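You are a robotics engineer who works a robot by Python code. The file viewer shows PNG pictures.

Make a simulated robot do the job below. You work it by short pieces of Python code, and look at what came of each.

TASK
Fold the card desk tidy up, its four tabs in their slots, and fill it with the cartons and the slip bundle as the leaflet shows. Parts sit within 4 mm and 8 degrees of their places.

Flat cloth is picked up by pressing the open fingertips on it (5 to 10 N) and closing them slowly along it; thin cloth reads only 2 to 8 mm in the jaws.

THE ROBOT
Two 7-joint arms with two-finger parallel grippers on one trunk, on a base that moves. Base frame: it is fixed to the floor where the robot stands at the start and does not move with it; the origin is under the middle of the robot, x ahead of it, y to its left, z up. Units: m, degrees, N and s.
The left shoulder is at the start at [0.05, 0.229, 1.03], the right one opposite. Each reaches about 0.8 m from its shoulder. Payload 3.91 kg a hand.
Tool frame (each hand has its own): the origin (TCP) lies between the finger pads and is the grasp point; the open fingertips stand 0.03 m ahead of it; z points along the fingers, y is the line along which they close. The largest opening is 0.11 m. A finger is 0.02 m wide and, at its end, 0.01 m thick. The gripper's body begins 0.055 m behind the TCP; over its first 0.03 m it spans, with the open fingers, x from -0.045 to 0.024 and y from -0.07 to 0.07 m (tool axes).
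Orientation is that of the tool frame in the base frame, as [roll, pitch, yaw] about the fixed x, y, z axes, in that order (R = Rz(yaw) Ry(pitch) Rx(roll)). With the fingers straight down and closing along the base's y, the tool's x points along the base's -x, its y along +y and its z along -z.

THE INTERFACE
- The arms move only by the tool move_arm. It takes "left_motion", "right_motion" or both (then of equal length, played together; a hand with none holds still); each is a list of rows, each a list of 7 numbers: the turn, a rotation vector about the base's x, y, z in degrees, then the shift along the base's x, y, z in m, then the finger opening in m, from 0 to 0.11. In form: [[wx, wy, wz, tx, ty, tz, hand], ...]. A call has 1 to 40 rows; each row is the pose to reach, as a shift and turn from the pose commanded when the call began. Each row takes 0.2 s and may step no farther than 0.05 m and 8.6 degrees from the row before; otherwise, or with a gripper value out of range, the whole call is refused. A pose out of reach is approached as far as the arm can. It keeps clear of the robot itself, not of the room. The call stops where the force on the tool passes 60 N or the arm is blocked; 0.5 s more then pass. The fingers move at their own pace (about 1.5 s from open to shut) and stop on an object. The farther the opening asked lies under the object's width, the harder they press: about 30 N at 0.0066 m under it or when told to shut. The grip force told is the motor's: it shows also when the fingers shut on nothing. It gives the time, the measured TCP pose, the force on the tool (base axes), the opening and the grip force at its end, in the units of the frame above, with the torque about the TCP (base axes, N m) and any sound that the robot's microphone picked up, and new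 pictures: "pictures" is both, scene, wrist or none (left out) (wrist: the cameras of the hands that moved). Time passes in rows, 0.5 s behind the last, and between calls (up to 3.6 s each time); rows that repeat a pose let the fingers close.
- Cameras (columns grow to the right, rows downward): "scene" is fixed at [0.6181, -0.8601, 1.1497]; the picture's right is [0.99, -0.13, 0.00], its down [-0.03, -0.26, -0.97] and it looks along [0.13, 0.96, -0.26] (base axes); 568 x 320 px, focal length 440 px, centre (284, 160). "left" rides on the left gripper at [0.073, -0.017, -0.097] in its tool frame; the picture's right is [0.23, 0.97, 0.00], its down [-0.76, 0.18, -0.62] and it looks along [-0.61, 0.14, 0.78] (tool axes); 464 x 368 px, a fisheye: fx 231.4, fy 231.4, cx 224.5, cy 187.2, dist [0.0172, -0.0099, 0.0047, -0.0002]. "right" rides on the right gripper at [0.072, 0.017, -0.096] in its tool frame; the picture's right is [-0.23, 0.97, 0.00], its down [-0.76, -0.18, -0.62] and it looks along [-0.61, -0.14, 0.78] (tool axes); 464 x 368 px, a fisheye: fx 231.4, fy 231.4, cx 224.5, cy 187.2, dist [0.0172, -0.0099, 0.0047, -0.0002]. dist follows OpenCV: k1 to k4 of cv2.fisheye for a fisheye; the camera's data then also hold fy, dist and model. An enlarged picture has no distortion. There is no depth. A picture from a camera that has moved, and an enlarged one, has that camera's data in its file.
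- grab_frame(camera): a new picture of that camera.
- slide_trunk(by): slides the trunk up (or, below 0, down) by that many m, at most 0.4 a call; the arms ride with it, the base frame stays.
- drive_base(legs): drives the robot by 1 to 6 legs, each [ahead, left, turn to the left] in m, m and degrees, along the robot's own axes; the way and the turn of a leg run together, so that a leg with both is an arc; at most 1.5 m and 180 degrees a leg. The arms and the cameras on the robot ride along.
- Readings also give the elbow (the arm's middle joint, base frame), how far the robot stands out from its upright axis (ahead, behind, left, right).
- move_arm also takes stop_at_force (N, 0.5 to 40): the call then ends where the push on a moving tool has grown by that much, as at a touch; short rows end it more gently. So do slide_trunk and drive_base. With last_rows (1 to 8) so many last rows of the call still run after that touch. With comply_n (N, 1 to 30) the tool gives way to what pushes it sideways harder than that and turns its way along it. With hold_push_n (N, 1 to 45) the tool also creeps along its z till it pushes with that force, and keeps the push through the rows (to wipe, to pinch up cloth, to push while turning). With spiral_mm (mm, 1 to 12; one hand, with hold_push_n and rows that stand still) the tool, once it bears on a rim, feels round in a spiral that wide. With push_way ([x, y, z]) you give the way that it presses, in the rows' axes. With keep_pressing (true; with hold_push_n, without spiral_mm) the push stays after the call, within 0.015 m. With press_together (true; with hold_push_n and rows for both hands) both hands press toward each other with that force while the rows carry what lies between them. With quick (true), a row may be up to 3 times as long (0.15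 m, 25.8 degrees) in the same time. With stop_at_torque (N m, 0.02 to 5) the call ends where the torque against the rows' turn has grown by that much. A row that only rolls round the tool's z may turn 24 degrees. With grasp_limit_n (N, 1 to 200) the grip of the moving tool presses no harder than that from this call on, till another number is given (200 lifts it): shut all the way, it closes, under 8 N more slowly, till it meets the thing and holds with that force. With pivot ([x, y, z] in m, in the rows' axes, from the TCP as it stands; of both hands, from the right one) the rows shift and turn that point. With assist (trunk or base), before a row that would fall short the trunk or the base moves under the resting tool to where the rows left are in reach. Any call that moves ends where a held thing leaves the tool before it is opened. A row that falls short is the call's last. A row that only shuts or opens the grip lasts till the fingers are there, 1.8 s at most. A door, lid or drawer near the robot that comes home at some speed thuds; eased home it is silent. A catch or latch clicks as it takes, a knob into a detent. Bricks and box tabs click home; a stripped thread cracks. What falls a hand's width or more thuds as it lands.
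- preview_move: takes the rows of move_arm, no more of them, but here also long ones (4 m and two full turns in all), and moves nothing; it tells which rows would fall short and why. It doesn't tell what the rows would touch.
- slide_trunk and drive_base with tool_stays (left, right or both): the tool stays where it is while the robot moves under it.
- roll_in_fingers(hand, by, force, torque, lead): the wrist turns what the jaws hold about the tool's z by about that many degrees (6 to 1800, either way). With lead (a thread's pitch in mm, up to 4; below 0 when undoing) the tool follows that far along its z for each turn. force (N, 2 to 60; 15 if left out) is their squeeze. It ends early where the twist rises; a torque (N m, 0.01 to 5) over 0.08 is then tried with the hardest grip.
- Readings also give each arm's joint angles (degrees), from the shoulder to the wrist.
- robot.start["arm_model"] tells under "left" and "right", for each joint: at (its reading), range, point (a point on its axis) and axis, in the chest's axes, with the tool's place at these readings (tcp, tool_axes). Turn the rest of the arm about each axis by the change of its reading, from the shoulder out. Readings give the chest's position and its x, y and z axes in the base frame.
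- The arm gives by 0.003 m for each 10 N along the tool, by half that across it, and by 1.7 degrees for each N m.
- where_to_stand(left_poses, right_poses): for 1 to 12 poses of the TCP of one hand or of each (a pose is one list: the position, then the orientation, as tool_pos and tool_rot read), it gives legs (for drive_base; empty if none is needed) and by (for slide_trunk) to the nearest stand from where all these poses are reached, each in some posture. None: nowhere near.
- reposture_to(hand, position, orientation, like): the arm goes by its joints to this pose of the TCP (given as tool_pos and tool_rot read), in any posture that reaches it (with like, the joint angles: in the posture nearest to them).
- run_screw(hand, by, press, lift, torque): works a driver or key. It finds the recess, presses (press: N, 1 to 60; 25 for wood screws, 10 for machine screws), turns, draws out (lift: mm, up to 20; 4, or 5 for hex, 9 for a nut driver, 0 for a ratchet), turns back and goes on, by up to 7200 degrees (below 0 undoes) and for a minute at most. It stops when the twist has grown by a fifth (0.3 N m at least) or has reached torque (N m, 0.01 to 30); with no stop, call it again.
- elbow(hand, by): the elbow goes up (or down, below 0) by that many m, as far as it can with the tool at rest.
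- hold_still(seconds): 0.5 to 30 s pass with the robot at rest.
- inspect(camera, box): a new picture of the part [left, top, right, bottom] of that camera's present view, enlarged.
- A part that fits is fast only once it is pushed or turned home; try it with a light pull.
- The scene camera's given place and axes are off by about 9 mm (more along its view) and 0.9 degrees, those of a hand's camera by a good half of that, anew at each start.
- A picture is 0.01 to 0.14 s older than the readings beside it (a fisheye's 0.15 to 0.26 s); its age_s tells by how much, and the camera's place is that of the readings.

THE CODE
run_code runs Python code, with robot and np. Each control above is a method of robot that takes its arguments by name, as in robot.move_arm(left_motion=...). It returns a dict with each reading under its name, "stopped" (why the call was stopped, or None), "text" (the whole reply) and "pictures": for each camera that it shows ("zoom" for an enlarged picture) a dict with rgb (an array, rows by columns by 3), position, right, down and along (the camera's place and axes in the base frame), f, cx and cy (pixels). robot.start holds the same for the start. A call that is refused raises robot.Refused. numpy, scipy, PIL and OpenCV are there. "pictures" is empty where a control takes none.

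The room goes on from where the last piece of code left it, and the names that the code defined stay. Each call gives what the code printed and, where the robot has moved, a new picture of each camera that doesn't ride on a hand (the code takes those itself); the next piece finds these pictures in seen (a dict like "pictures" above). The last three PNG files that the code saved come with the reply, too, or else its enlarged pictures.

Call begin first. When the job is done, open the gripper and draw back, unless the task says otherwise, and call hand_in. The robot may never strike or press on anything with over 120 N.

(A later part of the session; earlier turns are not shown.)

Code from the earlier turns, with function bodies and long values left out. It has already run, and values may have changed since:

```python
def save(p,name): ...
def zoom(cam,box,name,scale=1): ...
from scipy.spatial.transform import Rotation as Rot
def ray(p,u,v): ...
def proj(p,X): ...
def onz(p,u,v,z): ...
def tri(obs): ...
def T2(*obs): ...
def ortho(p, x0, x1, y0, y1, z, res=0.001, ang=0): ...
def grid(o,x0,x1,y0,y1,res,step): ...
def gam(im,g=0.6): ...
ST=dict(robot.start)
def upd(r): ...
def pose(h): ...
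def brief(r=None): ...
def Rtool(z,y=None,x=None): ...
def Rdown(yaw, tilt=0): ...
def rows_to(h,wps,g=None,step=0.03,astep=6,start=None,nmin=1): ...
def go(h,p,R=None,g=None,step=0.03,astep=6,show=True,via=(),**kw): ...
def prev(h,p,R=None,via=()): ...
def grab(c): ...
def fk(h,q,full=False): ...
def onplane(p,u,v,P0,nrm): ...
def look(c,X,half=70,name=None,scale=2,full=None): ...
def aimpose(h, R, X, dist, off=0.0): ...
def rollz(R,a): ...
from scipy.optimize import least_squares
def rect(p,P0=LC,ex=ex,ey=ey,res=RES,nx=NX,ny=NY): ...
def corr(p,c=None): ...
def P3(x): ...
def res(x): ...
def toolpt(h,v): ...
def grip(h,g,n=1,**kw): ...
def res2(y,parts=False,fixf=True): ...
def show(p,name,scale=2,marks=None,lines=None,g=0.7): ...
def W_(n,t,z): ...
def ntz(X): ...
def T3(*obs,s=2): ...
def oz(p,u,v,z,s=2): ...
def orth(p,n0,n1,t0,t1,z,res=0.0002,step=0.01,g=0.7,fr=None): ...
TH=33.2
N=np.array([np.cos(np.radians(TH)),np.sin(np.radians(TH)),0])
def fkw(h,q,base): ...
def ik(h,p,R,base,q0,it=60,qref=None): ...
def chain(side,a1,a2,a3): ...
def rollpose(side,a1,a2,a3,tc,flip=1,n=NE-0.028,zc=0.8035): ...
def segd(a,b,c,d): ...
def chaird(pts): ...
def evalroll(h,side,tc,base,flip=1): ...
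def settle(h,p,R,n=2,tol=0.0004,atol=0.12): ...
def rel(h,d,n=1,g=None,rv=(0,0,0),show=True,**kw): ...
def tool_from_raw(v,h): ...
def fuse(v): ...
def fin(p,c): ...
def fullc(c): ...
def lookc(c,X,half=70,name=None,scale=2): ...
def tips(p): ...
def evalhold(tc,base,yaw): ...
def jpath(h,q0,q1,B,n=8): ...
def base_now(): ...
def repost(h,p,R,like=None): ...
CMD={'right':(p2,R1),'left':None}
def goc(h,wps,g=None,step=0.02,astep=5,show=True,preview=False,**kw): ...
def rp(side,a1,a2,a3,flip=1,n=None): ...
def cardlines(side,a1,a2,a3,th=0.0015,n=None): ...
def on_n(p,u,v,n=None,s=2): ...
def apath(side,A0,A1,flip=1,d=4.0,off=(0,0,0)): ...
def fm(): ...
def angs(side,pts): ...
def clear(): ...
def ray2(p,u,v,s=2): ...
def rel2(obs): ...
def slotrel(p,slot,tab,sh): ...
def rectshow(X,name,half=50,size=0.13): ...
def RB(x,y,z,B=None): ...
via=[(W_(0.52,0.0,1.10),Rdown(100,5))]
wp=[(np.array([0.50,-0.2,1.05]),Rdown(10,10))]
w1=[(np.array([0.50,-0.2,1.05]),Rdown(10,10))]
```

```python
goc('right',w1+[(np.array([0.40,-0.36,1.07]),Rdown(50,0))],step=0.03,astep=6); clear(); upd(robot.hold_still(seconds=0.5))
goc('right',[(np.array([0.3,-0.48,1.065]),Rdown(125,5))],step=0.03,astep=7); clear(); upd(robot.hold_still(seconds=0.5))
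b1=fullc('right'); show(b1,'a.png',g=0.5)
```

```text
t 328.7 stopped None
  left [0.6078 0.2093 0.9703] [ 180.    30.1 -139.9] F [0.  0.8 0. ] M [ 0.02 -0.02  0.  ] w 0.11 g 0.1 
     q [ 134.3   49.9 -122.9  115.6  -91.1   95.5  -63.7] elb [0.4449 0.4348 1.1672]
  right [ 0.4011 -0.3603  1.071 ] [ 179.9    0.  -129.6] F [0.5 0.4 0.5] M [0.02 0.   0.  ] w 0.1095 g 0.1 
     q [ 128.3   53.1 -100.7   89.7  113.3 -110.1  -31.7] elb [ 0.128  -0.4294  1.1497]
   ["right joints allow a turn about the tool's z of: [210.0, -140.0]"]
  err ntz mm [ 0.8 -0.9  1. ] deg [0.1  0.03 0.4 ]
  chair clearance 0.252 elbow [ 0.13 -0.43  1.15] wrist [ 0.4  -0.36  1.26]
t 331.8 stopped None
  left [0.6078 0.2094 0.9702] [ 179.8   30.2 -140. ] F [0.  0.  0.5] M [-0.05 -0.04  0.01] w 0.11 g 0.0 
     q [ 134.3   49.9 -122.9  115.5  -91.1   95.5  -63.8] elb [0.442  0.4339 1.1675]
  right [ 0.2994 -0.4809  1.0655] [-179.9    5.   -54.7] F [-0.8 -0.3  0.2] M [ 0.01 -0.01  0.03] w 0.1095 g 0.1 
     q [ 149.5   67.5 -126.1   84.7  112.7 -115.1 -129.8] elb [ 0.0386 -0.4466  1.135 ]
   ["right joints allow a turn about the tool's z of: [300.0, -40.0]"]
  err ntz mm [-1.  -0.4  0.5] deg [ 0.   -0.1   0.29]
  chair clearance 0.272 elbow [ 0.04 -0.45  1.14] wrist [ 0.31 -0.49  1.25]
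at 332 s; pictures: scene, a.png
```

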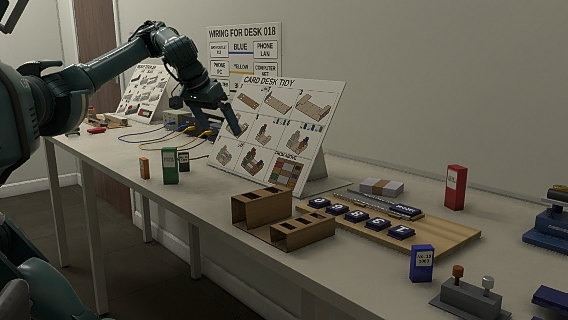

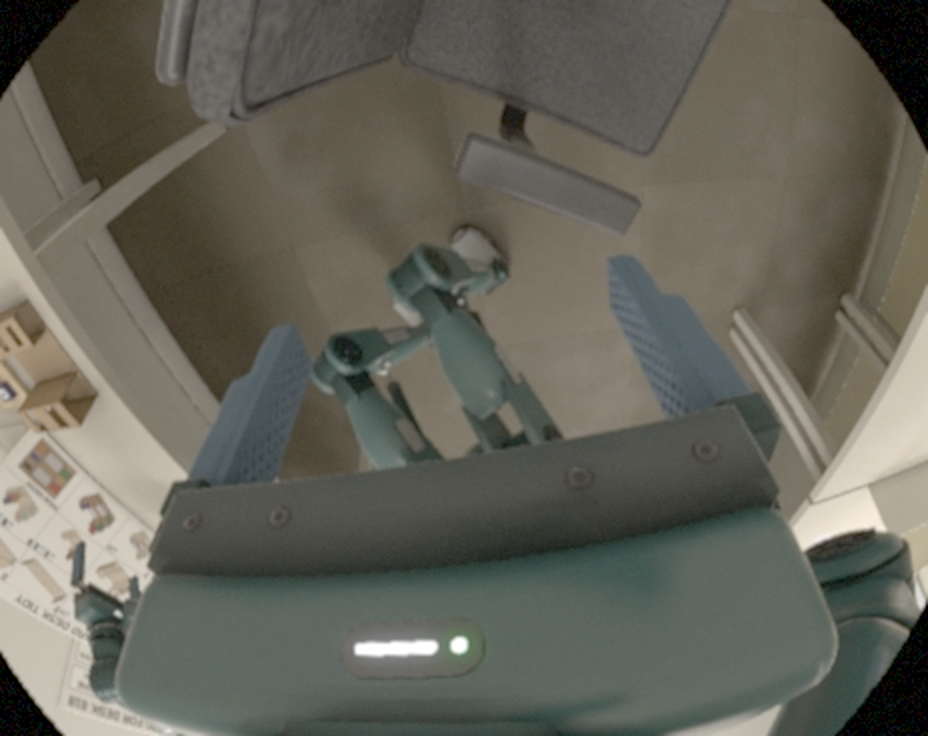

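```python
def ozw(p,u,v,z,s=2): return onz(p,(u+.5)/s-.5,(v+.5)/s-.5,z)
print('rear legs',ozw(b1,735,312,0),ozw(b1,845,300,0))
goc('right',[(np.array([0.3,-0.48,1.065]),Rdown(45,0))],astep=7,show=False); upd(robot.hold_still(seconds=0.5))
b2=fullc('right'); show(b2,'a.png',g=0.5)
goc('right',[(np.array([0.40,-0.36,1.065]),Rdown(55,0))],astep=7,show=False); upd(robot.hold_still(seconds=0.5))
b3=fullc('right'); show(b3,'b.png',g=0.5)
```

```text
rear legs [-0.9334 -0.1886  0.    ] [-1.418 -0.483  0.   ]
at 338 s; pictures: scene, a.png, b.png
```

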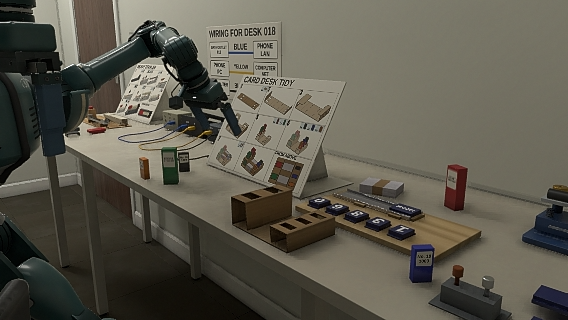

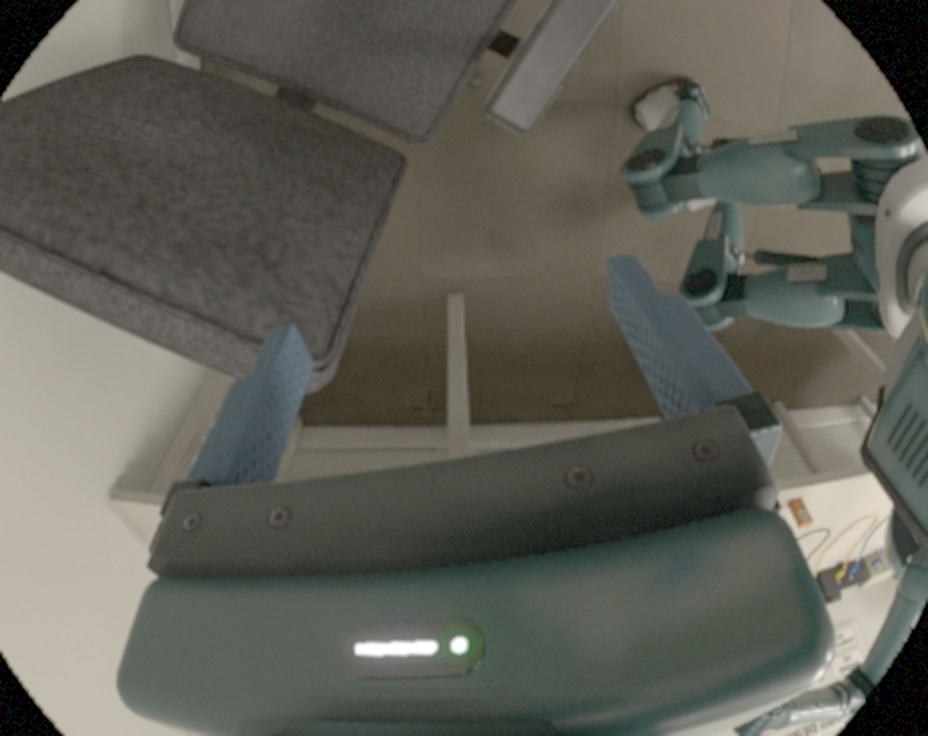

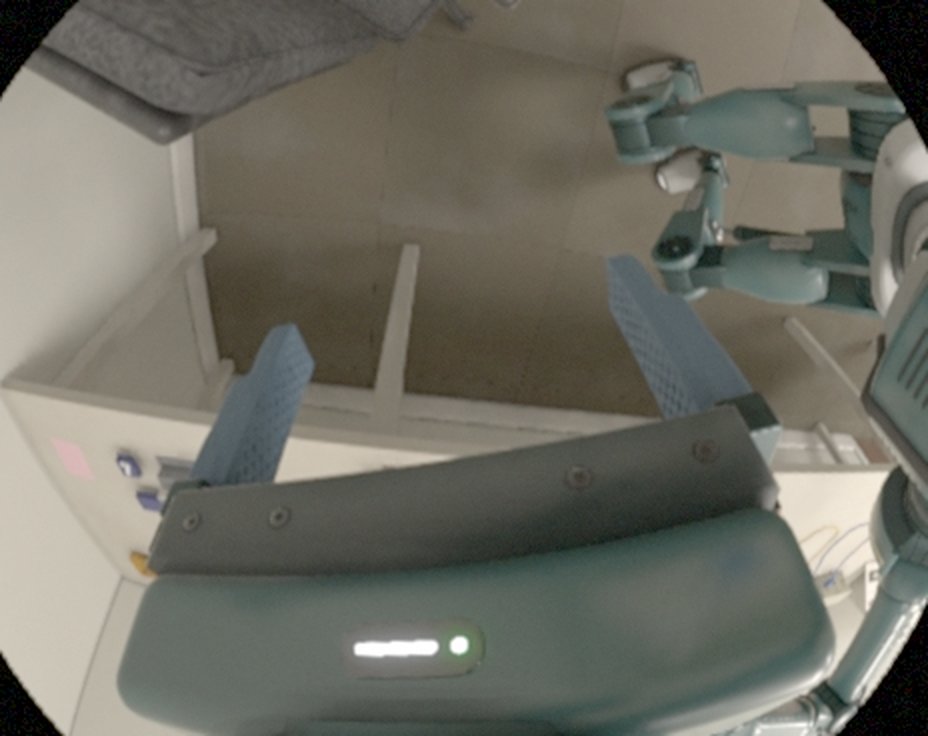

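```python
def TW(*obs,s=2):
    X,e=tri([(p,(u+.5)/s-.5,(v+.5)/s-.5) for p,u,v in obs]); return X,e
def inrob(X):
    B=base_now(); return Rot.from_euler('z',-B[2],degrees=True).apply(X-[B[0],B[1],0])
for nm,o in(('r hip hub',((b2,882,129),(b3,878,90))),('r knee hub',((b2,646,160),(b3,632,103),(b1,438,262))),('l knee hub',((b2,704,283),(b3,675,248),(b1,346,350))),('chest low front',((b2,863,450),(b3,862,398))),('pelvis dot',((b2,889,212),(b3,892,165)))):
    X,e=TW(*o); print(nm,inrob(X).round(3),e)
for nm,o in(('arm corner',((b2,520,131),(b1,457,178))),('arm corner2',((b2,486,110),(b1,470,135))),('back top',((b2,322,365),(b1,236,110),(b3,205,75))),('back low',((b2,405,157),(b1,392,58))),('seat corner',((b2,425,140),(b1,402,58),(b3,400,42))),('leg foot',((b2,456,295),(b3,412,246)))):
    X,e=TW(*o); print(nm,X.round(3),ntz(X).round(3),e)
print(ozw(b1,627,233,0.69),ozw(b1,640,203,0.69))
```

```text
r hip hub [-0.143 -0.169  0.661] [0.0044, 0.0044]
r knee hub [ 0.161 -0.19   0.398] [0.0012, 0.0012, 0.0018]
l knee hub [0.165 0.11  0.393] [0.0061, 0.0043, 0.0058]
chest low front [0.157 0.007 0.933] [0.0014, 0.0014]
pelvis dot [-0.056 -0.11   0.748] [0.0018, 0.0018]
arm corner [ 0.256 -0.421  0.691] [-0.017 -0.492  0.691] [0.0043, 0.0043]
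arm corner2 [ 0.257 -0.46   0.654] [-0.037 -0.525  0.654] [0.0015, 0.0015]
back top [ 0.407 -0.502  0.961] [ 0.066 -0.643  0.961] [0.0002, 0.0002, 0.0002]
back low [ 0.37  -0.502  0.564] [ 0.034 -0.623  0.564] [0.0023, 0.0023]
seat corner [ 0.363 -0.489  0.418] [ 0.036 -0.608  0.418] [0.003, 0.002, 0.0018]
leg foot [ 0.767 -0.166  0.011] [ 0.551 -0.559  0.011] [0.0016, 0.0016]
[ 0.0482 -0.4368  0.69  ] [ 0.0554 -0.4769  0.69  ]
at 338 s; pictures: none, as the robot has not moved
```

```python
B=base_now(); hd=B[2]
pl_,Rl_=RB(0.33,0.38,1.05),Rdown(hd+30,25)
print(ntz(pl_),prev('left',pl_,Rl_))
go('left',pl_,Rl_,show=False)
goc('right',[(RB(0.38,-0.33,1.05),Rdown(hd-5,20))],astep=7); clear()
r=upd(robot.slide_trunk(by=0.05)); 
r=upd(robot.drive_base(legs=[[0,0,65]])); print(r['text'])
```

```text
[ 0.619  -0.0216  1.05  ] every row is in reach
t 342.5 stopped None
  left [0.5294 0.3213 1.0496] [-179.6   24.6 -169.9] F [-0.3 -1.  -0.5] M [-0.01  0.   -0.04] w 0.11 g 0.0 
     q [ 153.7   82.9 -112.1  127.1  -83.   110.7 -109.8] elb [0.3508 0.5506 1.0761]
  right [ 0.3343 -0.3656  1.0497] [179.8  20.3 155. ] F [-0.7  0.2  0.2] M [-0.02 -0.02 -0.01] w 0.1095 g 0.1 
     q [ 149.3   72.8 -115.4  118.7  104.3  -96.6   48.8] elb [ 0.016  -0.4521  1.1177]
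   ["right joints allow a turn about the tool's z of: [120.0, -220.0]"]
  err ntz mm [-1.  -1.6 -0.3] deg [-0.16 -0.32  0.05]
  chair clearance 0.284 elbow [ 0.02 -0.45  1.12] wrist [ 0.28 -0.34  1.23]
time: 347.0
left_tool_pos: [0.0531, 0.5769, 1.1004]
left_tool_rot: [-179.8, 24.6, -104.7]
left_ft_force: [0.2, -0.4, -0.9]
left_moment: [0.01, 0.0, -0.02]
left_gripper_width: 0.11
left_grasp_force: 0.1
left_joint angles: [152.2, 82.9, -110.4, 127.0, -83.0, 110.9, -109.8]
left_elbow: [-0.2317, 0.5128, 1.1257]
right_tool_pos: [0.5936, 0.1125, 1.1005]
right_tool_rot: [179.8, 20.1, -139.7]
right_ft_force: [0.0, -0.3, -0.4]
right_moment: [0.02, 0.04, 0.02]
right_gripper_width: 0.1095
right_grasp_force: 0.1
right_joint angles: [149.7, 72.6, -115.9, 118.5, 104.6, -96.6, 48.4]
right_elbow: [0.5405, -0.2093, 1.1675]
trunk travel left (down, up): [-0.298, 0.205]
robot x, y, heading: [0.0892, 0.0737, 45.3]
stands out: [0.405, 0.295, 0.598, 0.587]
chest position: [0.0906, 0.0751, 1.0782]
chest axes: [[0.7048, 0.7094, 0.0], [-0.7094, 0.7048, 0.0001], [0.0001, -0.0001, 1.0]]
at 347 s; pictures: scene
```

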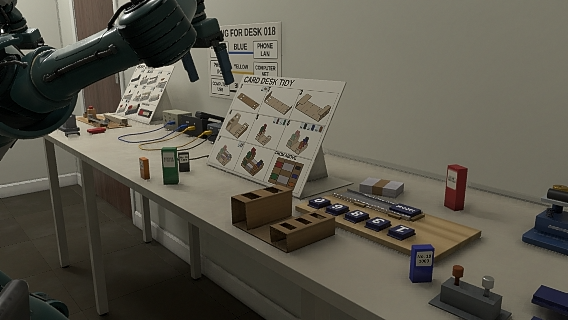

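```python
def drive_to(x,y,hd,**kw):
    B=base_now(); d=Rot.from_euler('z',-B[2],degrees=True).apply([x-B[0],y-B[1],0]); legs=[]
    if np.hypot(d[0],d[1])>0.005: legs.append([float(d[0]),float(d[1]),0.])
    if abs(hd-B[2])>0.8: legs.append([0.,0.,float(hd-B[2])])
    r=upd(robot.drive_base(legs=legs,**kw)); print(base_now(),r['stopped'],[l for l in r['text'].split('\n') if not l.startswith(('left_','right_','time','trunk travel','chest'))])
    for h in CMD: CMD[h]=pose(h)
    return r
drive_to(0.26,0.0,45); brief()
```

```text
[0.2598, 0.0028, 45.267394568932964, 1.0781] None ['robot x, y, heading: [0.2609, 0.005, 45.5]', 'stands out: [0.405, 0.295, 0.599, 0.587]']
t 349.3 stopped None
  left [0.2204 0.505  1.0997] [-179.7   24.7 -104.6] F [0.5 0.  0.7] M [-0.03  0.   -0.02] w 0.11 g 0.0 
     q [ 152.2   82.8 -110.4  127.   -83.   110.9 -109.8] elb [-0.0611  0.4387  1.1216]
  right [0.7623 0.0389 1.1004] [ 179.9   20.1 -139.5] F [ 0.8 -0.2 -0.3] M [0.   0.   0.01] w 0.1095 g 0.2 
     q [ 149.7   72.7 -115.9  118.5  104.6  -96.5   48.4] elb [ 0.708  -0.282   1.1676]
at 349 s; pictures: scene
```

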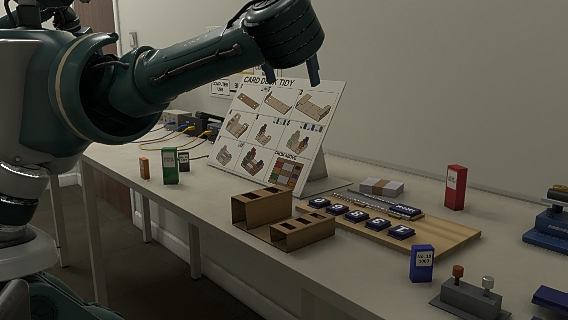

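```python
drive_to(0.36,-0.015,45); brief()
Xr=W_(0.937,-0.62,0.86); R=Rdown(TH,25); p=aimpose('right',R,Xr,0.26); print(ntz(p))
print(goc('right',[(W_(0.75,-0.55,1.05),Rdown(TH,22)),(p,R)],preview=True))
```

```text
[0.3593, -0.0147, 45.21877789964964, 1.0778] None ['robot x, y, heading: [0.3595, -0.015, 45.2]', 'stands out: [0.405, 0.295, 0.599, 0.587]']
t 350.8 stopped None
  left [0.3207 0.4876 1.1001] [-179.7   24.6 -104.7] F [-0.4  0.4 -0.6] M [ 0.   -0.04  0.  ] w 0.11 g 0.1 
     q [ 152.2   82.8 -110.4  127.   -83.   110.9 -109.8] elb [0.0371 0.422  1.1276]
  right [0.8612 0.0205 1.1003] [ 179.8   20.1 -139.7] F [-0.6 -0.6  0.5] M [ 0.04 -0.01 -0.01] w 0.1095 g 0.1 
     q [ 149.7   72.7 -115.9  118.5  104.6  -96.5   48.4] elb [ 0.8064 -0.3002  1.166 ]
[ 0.8473 -0.637   0.9738]
every row is in reach
at 351 s; pictures: scene
```

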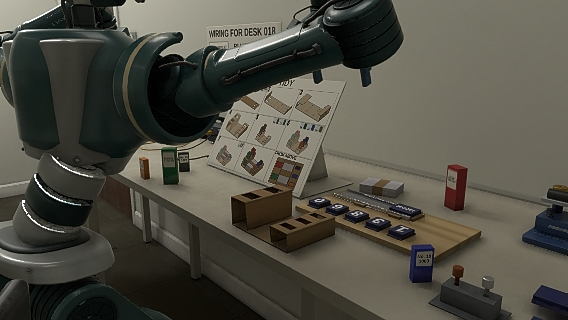

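```python
goc('right',[(W_(0.75,-0.55,1.05),Rdown(TH,22)),(p,R)]); clear(); upd(robot.hold_still(seconds=0.5))
r1=lookc('right',W_(0.937,-0.62,0.85),55,'a.png')
s1=lookc('scene',W_(0.937,-0.62,0.85),(53,30),'b.png')
```

```text
t 354.3 stopped None
  left [0.321  0.4868 1.1009] [-179.7   24.6 -104.7] F [ 0.  -0.8  0.1] M [-0.01 -0.02  0.  ] w 0.11 g 0.2 
     q [ 152.2   82.9 -110.4  127.   -83.   110.9 -109.8] elb [0.0367 0.4234 1.1243]
  right [ 1.0595 -0.0692  0.9747] [-179.9   24.8 -146.5] F [-0.1  0.2  0.6] M [ 0.02  0.   -0.01] w 0.1095 g 0.0 
     q [ 132.7   87.  -122.3   95.2   84.6  -76.8   19.9] elb [ 0.7982 -0.3349  1.0941]
   ["right joints allow a turn about the tool's z of: [150.0, -190.0]"]
  err ntz mm [ 1.4 -1.   0.9] deg [-0.09  0.2   0.26]
  chair clearance 0.311 elbow [ 0.8  -0.34  1.09] wrist [ 0.99 -0.11  1.15]
at 355 s; pictures: scene, a.png, b.png
```

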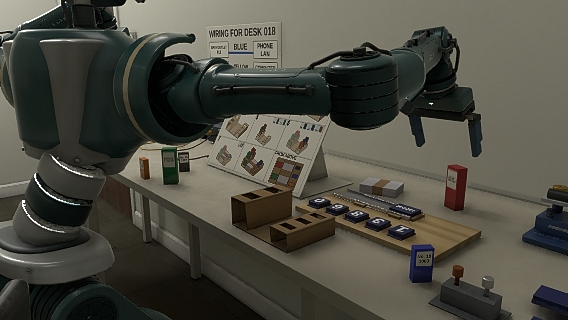

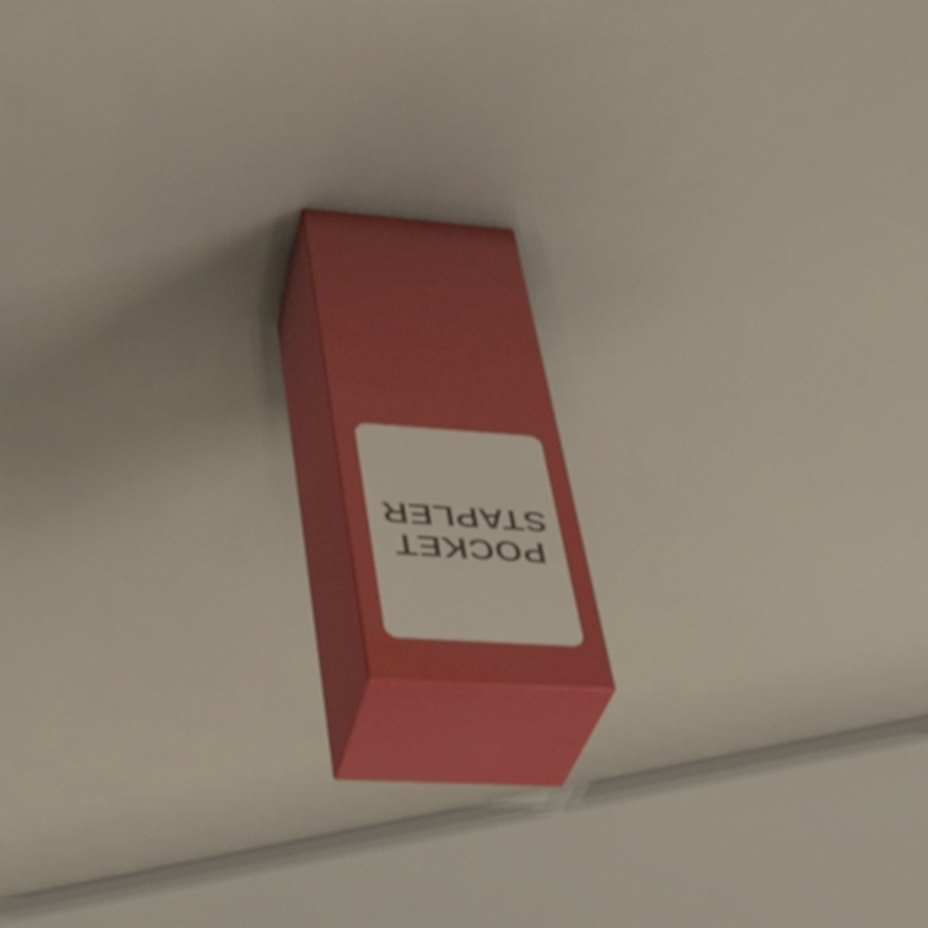

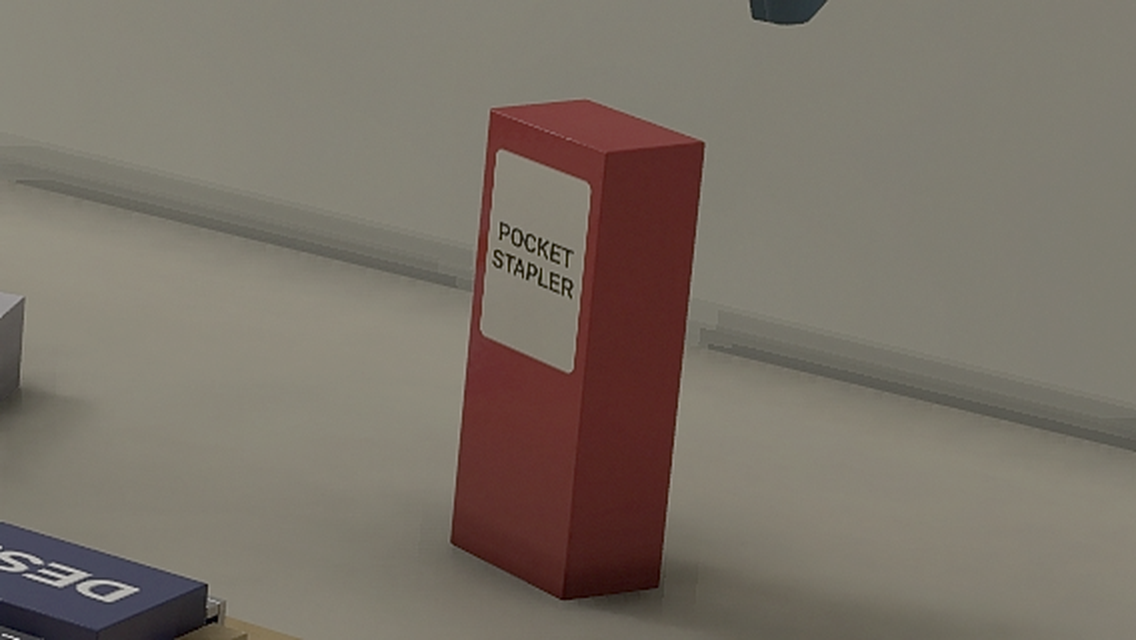

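```python
ZTAB=0.800
def boxpts(x,idx):
    R=Rot.from_euler('z',x[2],degrees=True)
    return np.array([R.apply([i*x[3]/2,j*x[4]/2,0])+[x[0],x[1],x[6]+k*x[5]] for i,j,k in idx])
def fitbox(views,x0,dims=None,z0=ZTAB,s=2):
    def f(x):
        out=[]
        for vi_,(p,obs) in enumerate(views):
            off=x[7+3*vi_:10+3*vi_]
            uv=(proj(p,boxpts(x,[o[:3] for o in obs])+off)+.5)*s-.5
            out+=list(((uv-np.array([o[3:] for o in obs]))/1.0).ravel())
            out+=list(off/(0.003 if p['cam']=='scene' else 0.0005))
        out.append((x[6]-z0)/0.0005)
        if dims is not None: out+=list((x[3:6]-dims)/0.0002)
        return np.array(out)
    r=least_squares(f,np.r_[x0,z0,np.zeros(3*len(views))],x_scale=np.r_[.001,.001,1,.001,.001,.001,.001,np.full(3*len(views),.001)])
    x=r.x; print('ntz',ntz([x[0],x[1],x[6]]),'yaw %.2f'%x[2],'dims',x[3:6]*1000,'offs',(x[7:]*1000).round(1),'rms %.2f'%np.sqrt((r.fun**2).mean()))
    return x[:7]
c=W_(0.937,-0.62,0)
red=fitbox([(r1,[(-1,-1,0,303,210),(-1,1,0,514,230),(1,-1,0,278,325),(-1,-1,1,370,677),(-1,1,1,615,688),(1,-1,1,334,778),(1,1,1,563,786)]),
 (s1,[(-1,1,1,491,109),(-1,-1,1,606,153),(1,-1,1,705,143),(1,1,1,589,99),(-1,1,0,451,543),(-1,-1,0,563,599),(1,-1,0,659,586)])],[c[0],c[1],20,0.024,0.036,0.095])
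```

```text
ntz [ 0.9333 -0.6225  0.8002] yaw 10.14 dims [23.6595 35.6151 94.477 ] offs [-0.  -0.   0.2  1.3  1.2 -0.5] rms 0.78
at 355 s; pictures: none, as the robot has not moved
```

```python
def gpose(x,tilt,depth):
    R=Rdown(x[2],tilt); z=R.apply([0,0,1])
    mid=np.array([x[0],x[1],x[6]+x[5]-depth/2])
    return mid+z*(depth/2-0.0292),R
EDG=[((i,j,0),(i,j,1)) for i in(-1,1) for j in(-1,1)]+[((i,-1,k),(i,1,k)) for i in(-1,1) for k in(0,1)]+[((-1,j,k),(1,j,k)) for j in(-1,1) for k in(0,1)]
def boxlines(x): return [boxpts(x,e) for e in EDG]
pg,Rg=gpose(red,10,0.024)
print(goc('right',[(pg+[0,0,0.04],Rg),(pg,Rg)],preview=True))
goc('right',[(pg+[0,0,0.04],Rg)],g=0.06); upd(robot.hold_still(seconds=0.5))
r2=lookc('right',[red[0],red[1],0.865],55)
show(r2,'a.png',lines=boxlines(red),marks=tips(r2))
print('fused-cmd',ntz(r2['tool'][0]-CMD['right'][0])*1000)
```

```text
every row is in reach
t 356.5 stopped None
  left [0.321  0.4867 1.101 ] [-179.7   24.7 -104.7] F [ 0.7 -0.5 -0.1] M [ 0.02  0.   -0.01] w 0.11 g 0.0 
     q [ 152.2   82.9 -110.4  127.   -83.   110.9 -109.8] elb [0.0367 0.4234 1.1243]
  right [ 1.118  -0.0086  0.9403] [-179.9   10.2 -169.8] F [ 0.3 -0.3  0. ] M [-0.02 -0.02  0.03] w 0.0594 g 0.1 
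     q [ 114.7   58.8 -123.1   60.9  100.9  -77.8   33.7] elb [ 0.8555 -0.2045  1.1411]
   ["right joints allow a turn about the tool's z of: [140.0, -200.0]"]
  err ntz mm [0.3 2.  0.7] deg [-0.17 -0.15  0.05]
fused-cmd [0.414  1.5357 0.3859]
at 357 s; pictures: scene, a.png
```

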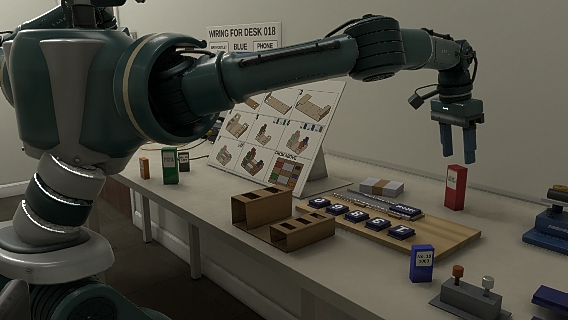

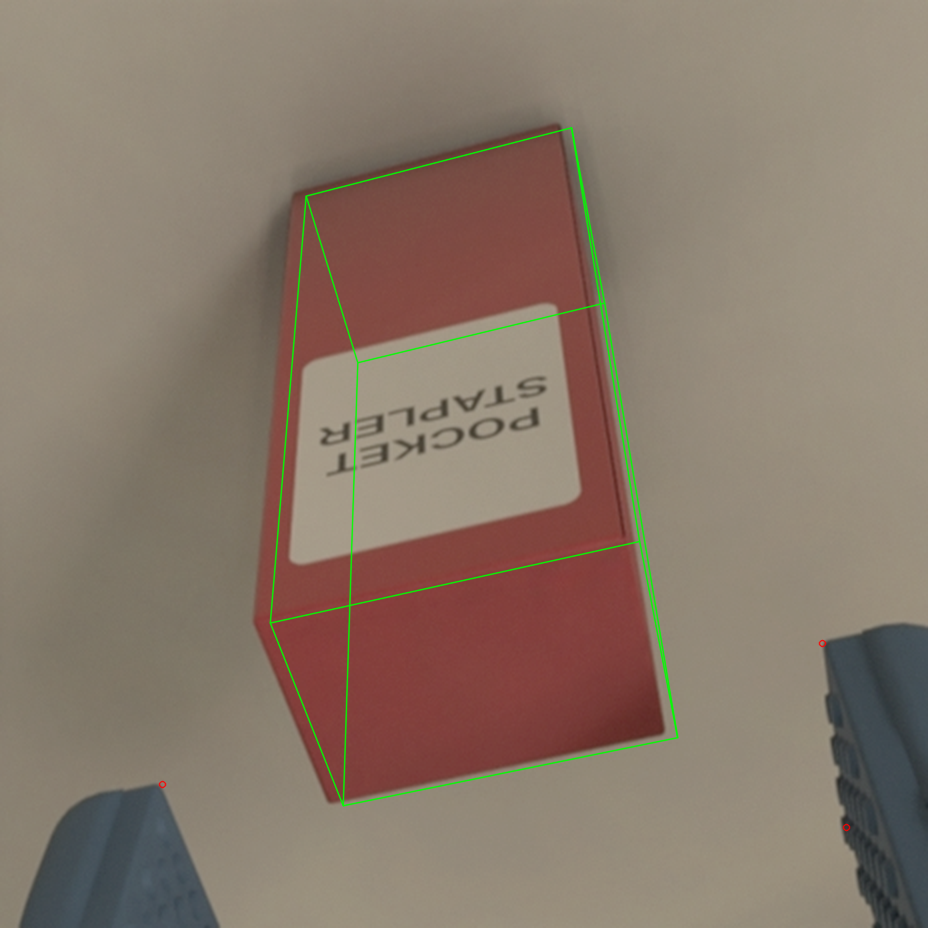

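```python
DB=np.array([0.0238,0.0358,0.0947])
red2=fitbox([(r2,[(-1,-1,0,293,193),(-1,1,0,560,123),(-1,-1,1,253,621),(-1,1,1,626,539),(1,-1,1,329,804),(1,1,1,666,733)])],red[:6],dims=DB)
def servo_target(pic,pw,Rw,h='right'):
    # command that takes the tool, as the picture places it, to (pw,Rw)
    pf,Rf=pic['tool']; pc_,Rc=CMD[h]
    return pc_+(pw-pf),(Rw*Rf.inv())*Rc
pg,Rg=servo_target(r2,*gpose(red2,10,0.024))
goc('right',[(pg+[0,0,0.03],Rg),(pg,Rg)],g=0.048,step=0.006); upd(robot.hold_still(seconds=0.5))
r3=lookc('right',[red[0],red[1],0.86],60)
show(r3,'a.png',lines=boxlines(red2),marks=tips(r3))
s1=lookc('scene',W_(0.937,-0.62,0.87),(53,30),'b.png')
```

```text
ntz [ 0.9321 -0.6234  0.8   ] yaw 10.38 dims [23.5896 35.8716 94.7412] offs [0. 0. 0.] rms 0.59
t 358.8 stopped None
  left [0.321  0.4868 1.1009] [-179.7   24.6 -104.7] F [ 0.8  0.1 -0.1] M [ 0.03 -0.01 -0.04] w 0.11 g 0.1 
     q [ 152.2   82.9 -110.4  127.   -83.   110.9 -109.8] elb [0.0367 0.4234 1.1243]
  right [ 1.1189 -0.0121  0.8985] [ 179.9    9.7 -169.7] F [-0.1 -0.2  0. ] M [ 0.01 -0.04 -0.03] w 0.0476 g 0.0 
     q [ 109.7   59.8 -122.6   61.7  100.5  -73.2   34. ] elb [ 0.8565 -0.2081  1.1242]
   ["right joints allow a turn about the tool's z of: [140.0, -200.0]"]
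  err ntz mm [ 0.7  1.  -0.8] deg [-0.04  0.08  0.08]
at 359 s; pictures: scene, a.png, b.png
```

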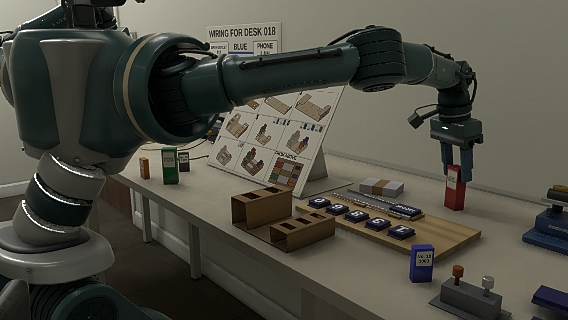

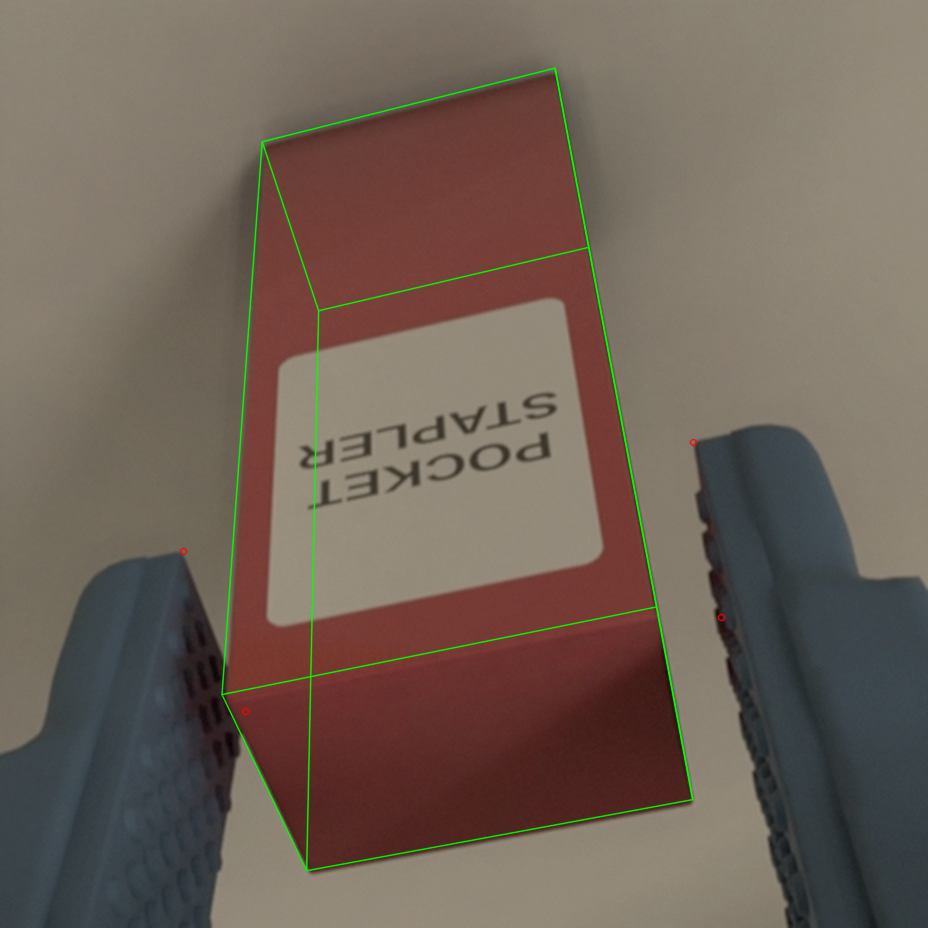

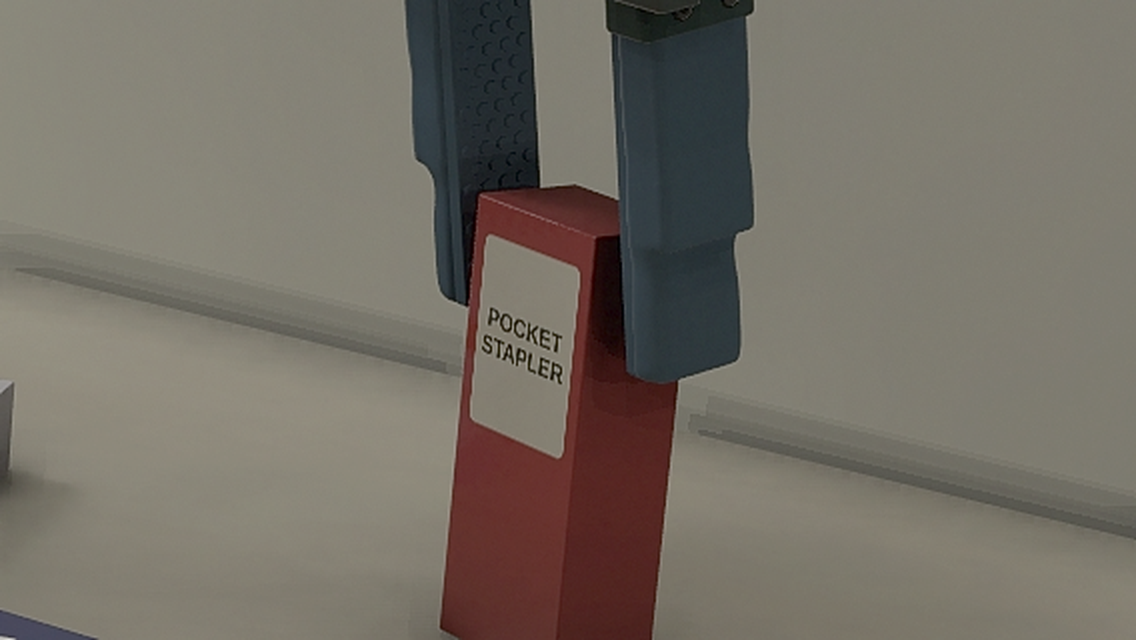

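```python
r=grip('right',0.0,grasp_limit_n=14); fm(); print(ST['right_grasp_force'])
r3=lookc('right',[red[0],red[1],0.86],60,'a.png')
p,R=CMD['right']
goc('right',[(p+[0,0,0.015],R)],step=0.005,show=False)
goc('right',[(p+[0,0,0.12]-0.08*N,R)],step=0.02); fm()
Xh=r3['tool'][1].inv().apply(np.array([red2[0],red2[1],0.86])-r3['tool'][0])
r4=lookc('right',toolpt('right',Xh),60,'b.png')
```

```text
R F ntz [-0.27 -0.01  0.25] M ntz [-0.006  0.028  0.   ] | L F [-0.05  0.12  0.01] M [-0.    0.01  0.02] w 0.0356 []
12.0
t 364.2 stopped None
  left [0.3211 0.4868 1.1009] [-179.7   24.6 -104.7] F [ 0.7  0.1 -0.6] M [0.   0.01 0.01] w 0.11 g 0.0 
     q [ 152.1   82.9 -110.5  127.1  -83.1  110.8 -109.8] elb [0.0407 0.4182 1.1223]
  right [ 1.0527 -0.0556  1.0199] [ 179.9    9.8 -169.9] F [-0.2 -0.9 -1.3] M [0.   0.01 0.03] w 0.0356 g 11.4 
     q [ 131.1   72.6 -119.6   81.9   93.5  -94.1   41.3] elb [ 0.8251 -0.2826  1.1438]
   ["right joints allow a turn about the tool's z of: [130.0, -210.0]"]
  err ntz mm [1.5 0.8 0.6] deg [-0.08 -0.01 -0.12]
   R F ntz [-0.09  0.33 -0.7 ] M ntz [-0.008  0.005  0.   ] | L F [ 0.48 -0.1  -0.15] M [ 0.03 -0.02  0.  ] w 0.0356 []
at 365 s; pictures: scene, a.png, b.png
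```

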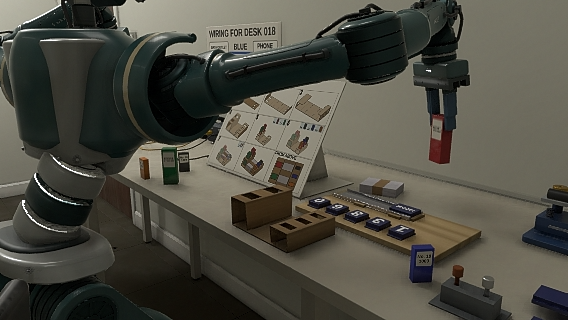

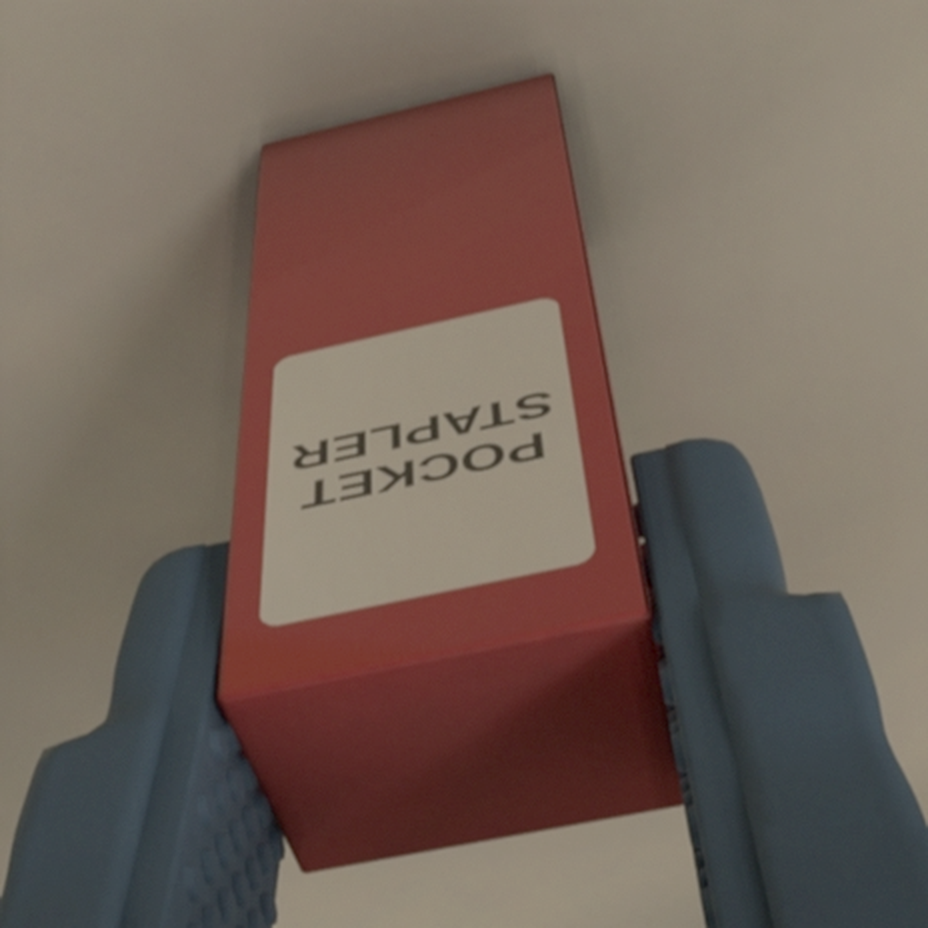

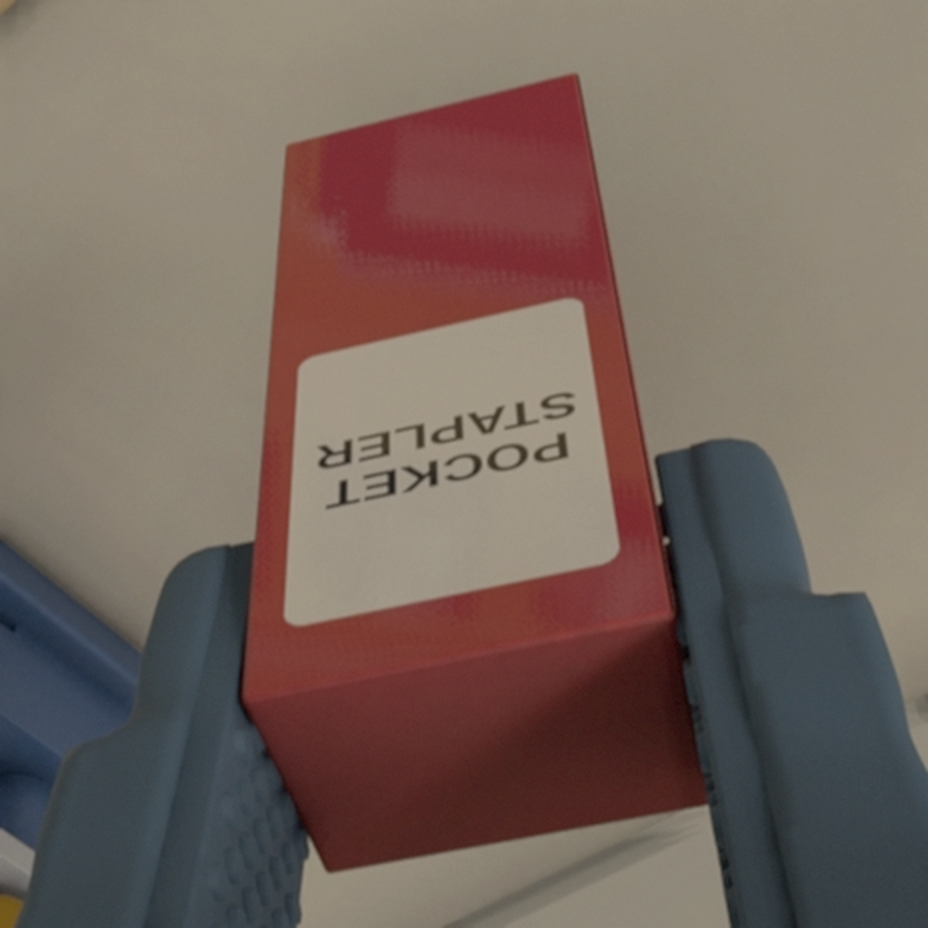

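```python
red3=fitbox([(r3,[(-1,-1,0,262,147),(-1,1,0,554,73),(-1,-1,1,218,697),(-1,1,1,651,615),(1,-1,1,303,872)])],red[:6],dims=DB)
def inhand(pic,x):
    P,R=pic['tool']; return R.inv().apply(np.array([x[0],x[1],x[6]])-P),R.inv()*Rot.from_euler('z',x[2],degrees=True),x[3:6].copy()
HELD=inhand(r3,red3); print(HELD[0],HELD[1].as_euler('xyz',degrees=True))
drive_to(0.19,0.0,38); brief(); clear()
```

```text
ntz [ 0.9329 -0.6243  0.7999] yaw 9.91 dims [23.6429 35.8893 94.6668] offs [ 0.  -0.  -0.1] rms 1.16
[ 0.0139 -0.0001  0.0982] [ 179.8424   -9.8177 -179.6775]
[0.1883, -0.0011, 38.03880316400615, 1.0792] None ['robot x, y, heading: [0.1899, -0.0032, 37.8]', 'stands out: [0.503, 0.295, 0.598, 0.579]']
t 367.4 stopped None
  left [0.2134 0.5    1.1012] [-179.7   24.5 -111.9] F [0.1 0.6 0.5] M [-0.06  0.    0.01] w 0.11 g 0.1 
     q [ 152.1   82.9 -110.5  127.1  -83.1  110.8 -109.8] elb [-0.0761  0.4687  1.1275]
  right [ 0.8723 -0.1277  1.018 ] [ 179.9    9.7 -176.9] F [ 0.5 -0.1 -0.5] M [ 0.    0.02 -0.01] w 0.0356 g 12.3 
     q [ 131.1   72.5 -119.7   81.9   93.5  -94.1   41.3] elb [ 0.6166 -0.3249  1.1415]
  chair clearance 0.238 elbow [ 0.62 -0.32  1.14] wrist [ 0.84 -0.13  1.21]
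at 367 s; pictures: scene
```

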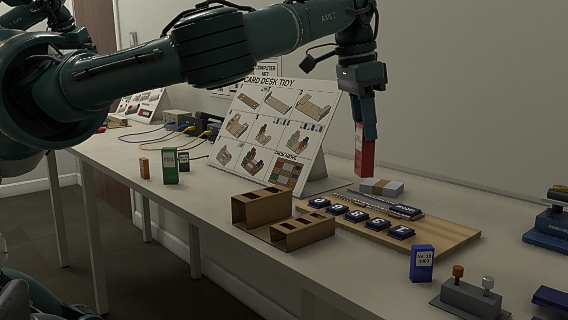

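```python
HL=0.0607; HR=0.0367
HOLES={'red':(0.028,0.060,0.026,0.038,HL),'green':(-0.028,0.060,0.026,0.038,HL),'black':(0.037,-0.060,0.017,0.032,HR),'blue':(0.0,-0.060,0.017,0.032,HR),'orange':(-0.037,-0.060,0.017,0.032,HR)}
c=W_(0.567,-0.467,0); TD=np.array([c[0],c[1],TH,ZTAB])
def tdw(T,loc):
    return Rot.from_euler('z',T[2],degrees=True).apply(loc)+[T[0],T[1],T[3]]
def hcorner(nm,i,j):
    a,b,da,db,h=HOLES[nm]; return [a+i*da/2,b+j*db/2,h]
def holelines(T): return [tdw(T,[hcorner(nm,*ij) for ij in((-1,-1),(-1,1),(1,1),(1,-1),(-1,-1))]) for nm in HOLES]
def placepose(T,nm,above):
    a,b,da,db,h=HOLES[nm]; Pb=tdw(T,[a,b,h+above]); Rb=Rot.from_euler('z',T[2],degrees=True)
    R=Rb*HELD[1].inv(); return Pb-R.apply(HELD[0]),R
def heldlines(pic):
    P,R=pic['tool']; d=HELD[2]
    return [np.array([P+R.apply(HELD[0]+HELD[1].apply([i*d[0]/2,j*d[1]/2,k*d[2]])) for i,j,k in e]) for e in EDG]
pp,Rp=placepose(TD,'red',0.025)
wp=[(pp+[0,0,0.035],Rp),(pp,Rp)]
print(goc('right',wp,preview=True))
goc('right',wp,step=0.02); clear(); upd(robot.hold_still(seconds=0.5))
h1=lookc('right',tdw(TD,[0.0,0.055,HL]),60)
show(h1,'a.png'); show(h1,'b.png',lines=holelines(TD)+heldlines(h1))
```

```text
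every row is in reach
t 370.3 stopped None
  left [0.2134 0.5    1.1011] [-179.7   24.5 -111.9] F [-0.1 -0.2  0.1] M [0.   0.01 0.  ] w 0.11 g 0.1 
     q [ 152.    83.1 -110.6  127.3  -83.2  110.7 -109.7] elb [-0.0761  0.4687  1.1275]
  right [ 0.7174 -0.018   0.9853] [-180.    10.  -146.2] F [ 0.3  0.1 -0.5] M [0.04 0.   0.02] w 0.0356 g 11.8 
     q [ 129.6   73.1 -117.   117.1   97.5  -88.1   46. ] elb [ 0.6185 -0.3275  1.1424]
   ["right joints allow a turn about the tool's z of: [120.0, -210.0]"]
  err ntz mm [-1.5 -0.8  0.5] deg [-0.1  -0.18  0.28]
  chair clearance 0.235 elbow [ 0.62 -0.33  1.14] wrist [ 0.69 -0.04  1.17]
at 371 s; pictures: scene, a.png, b.png
```

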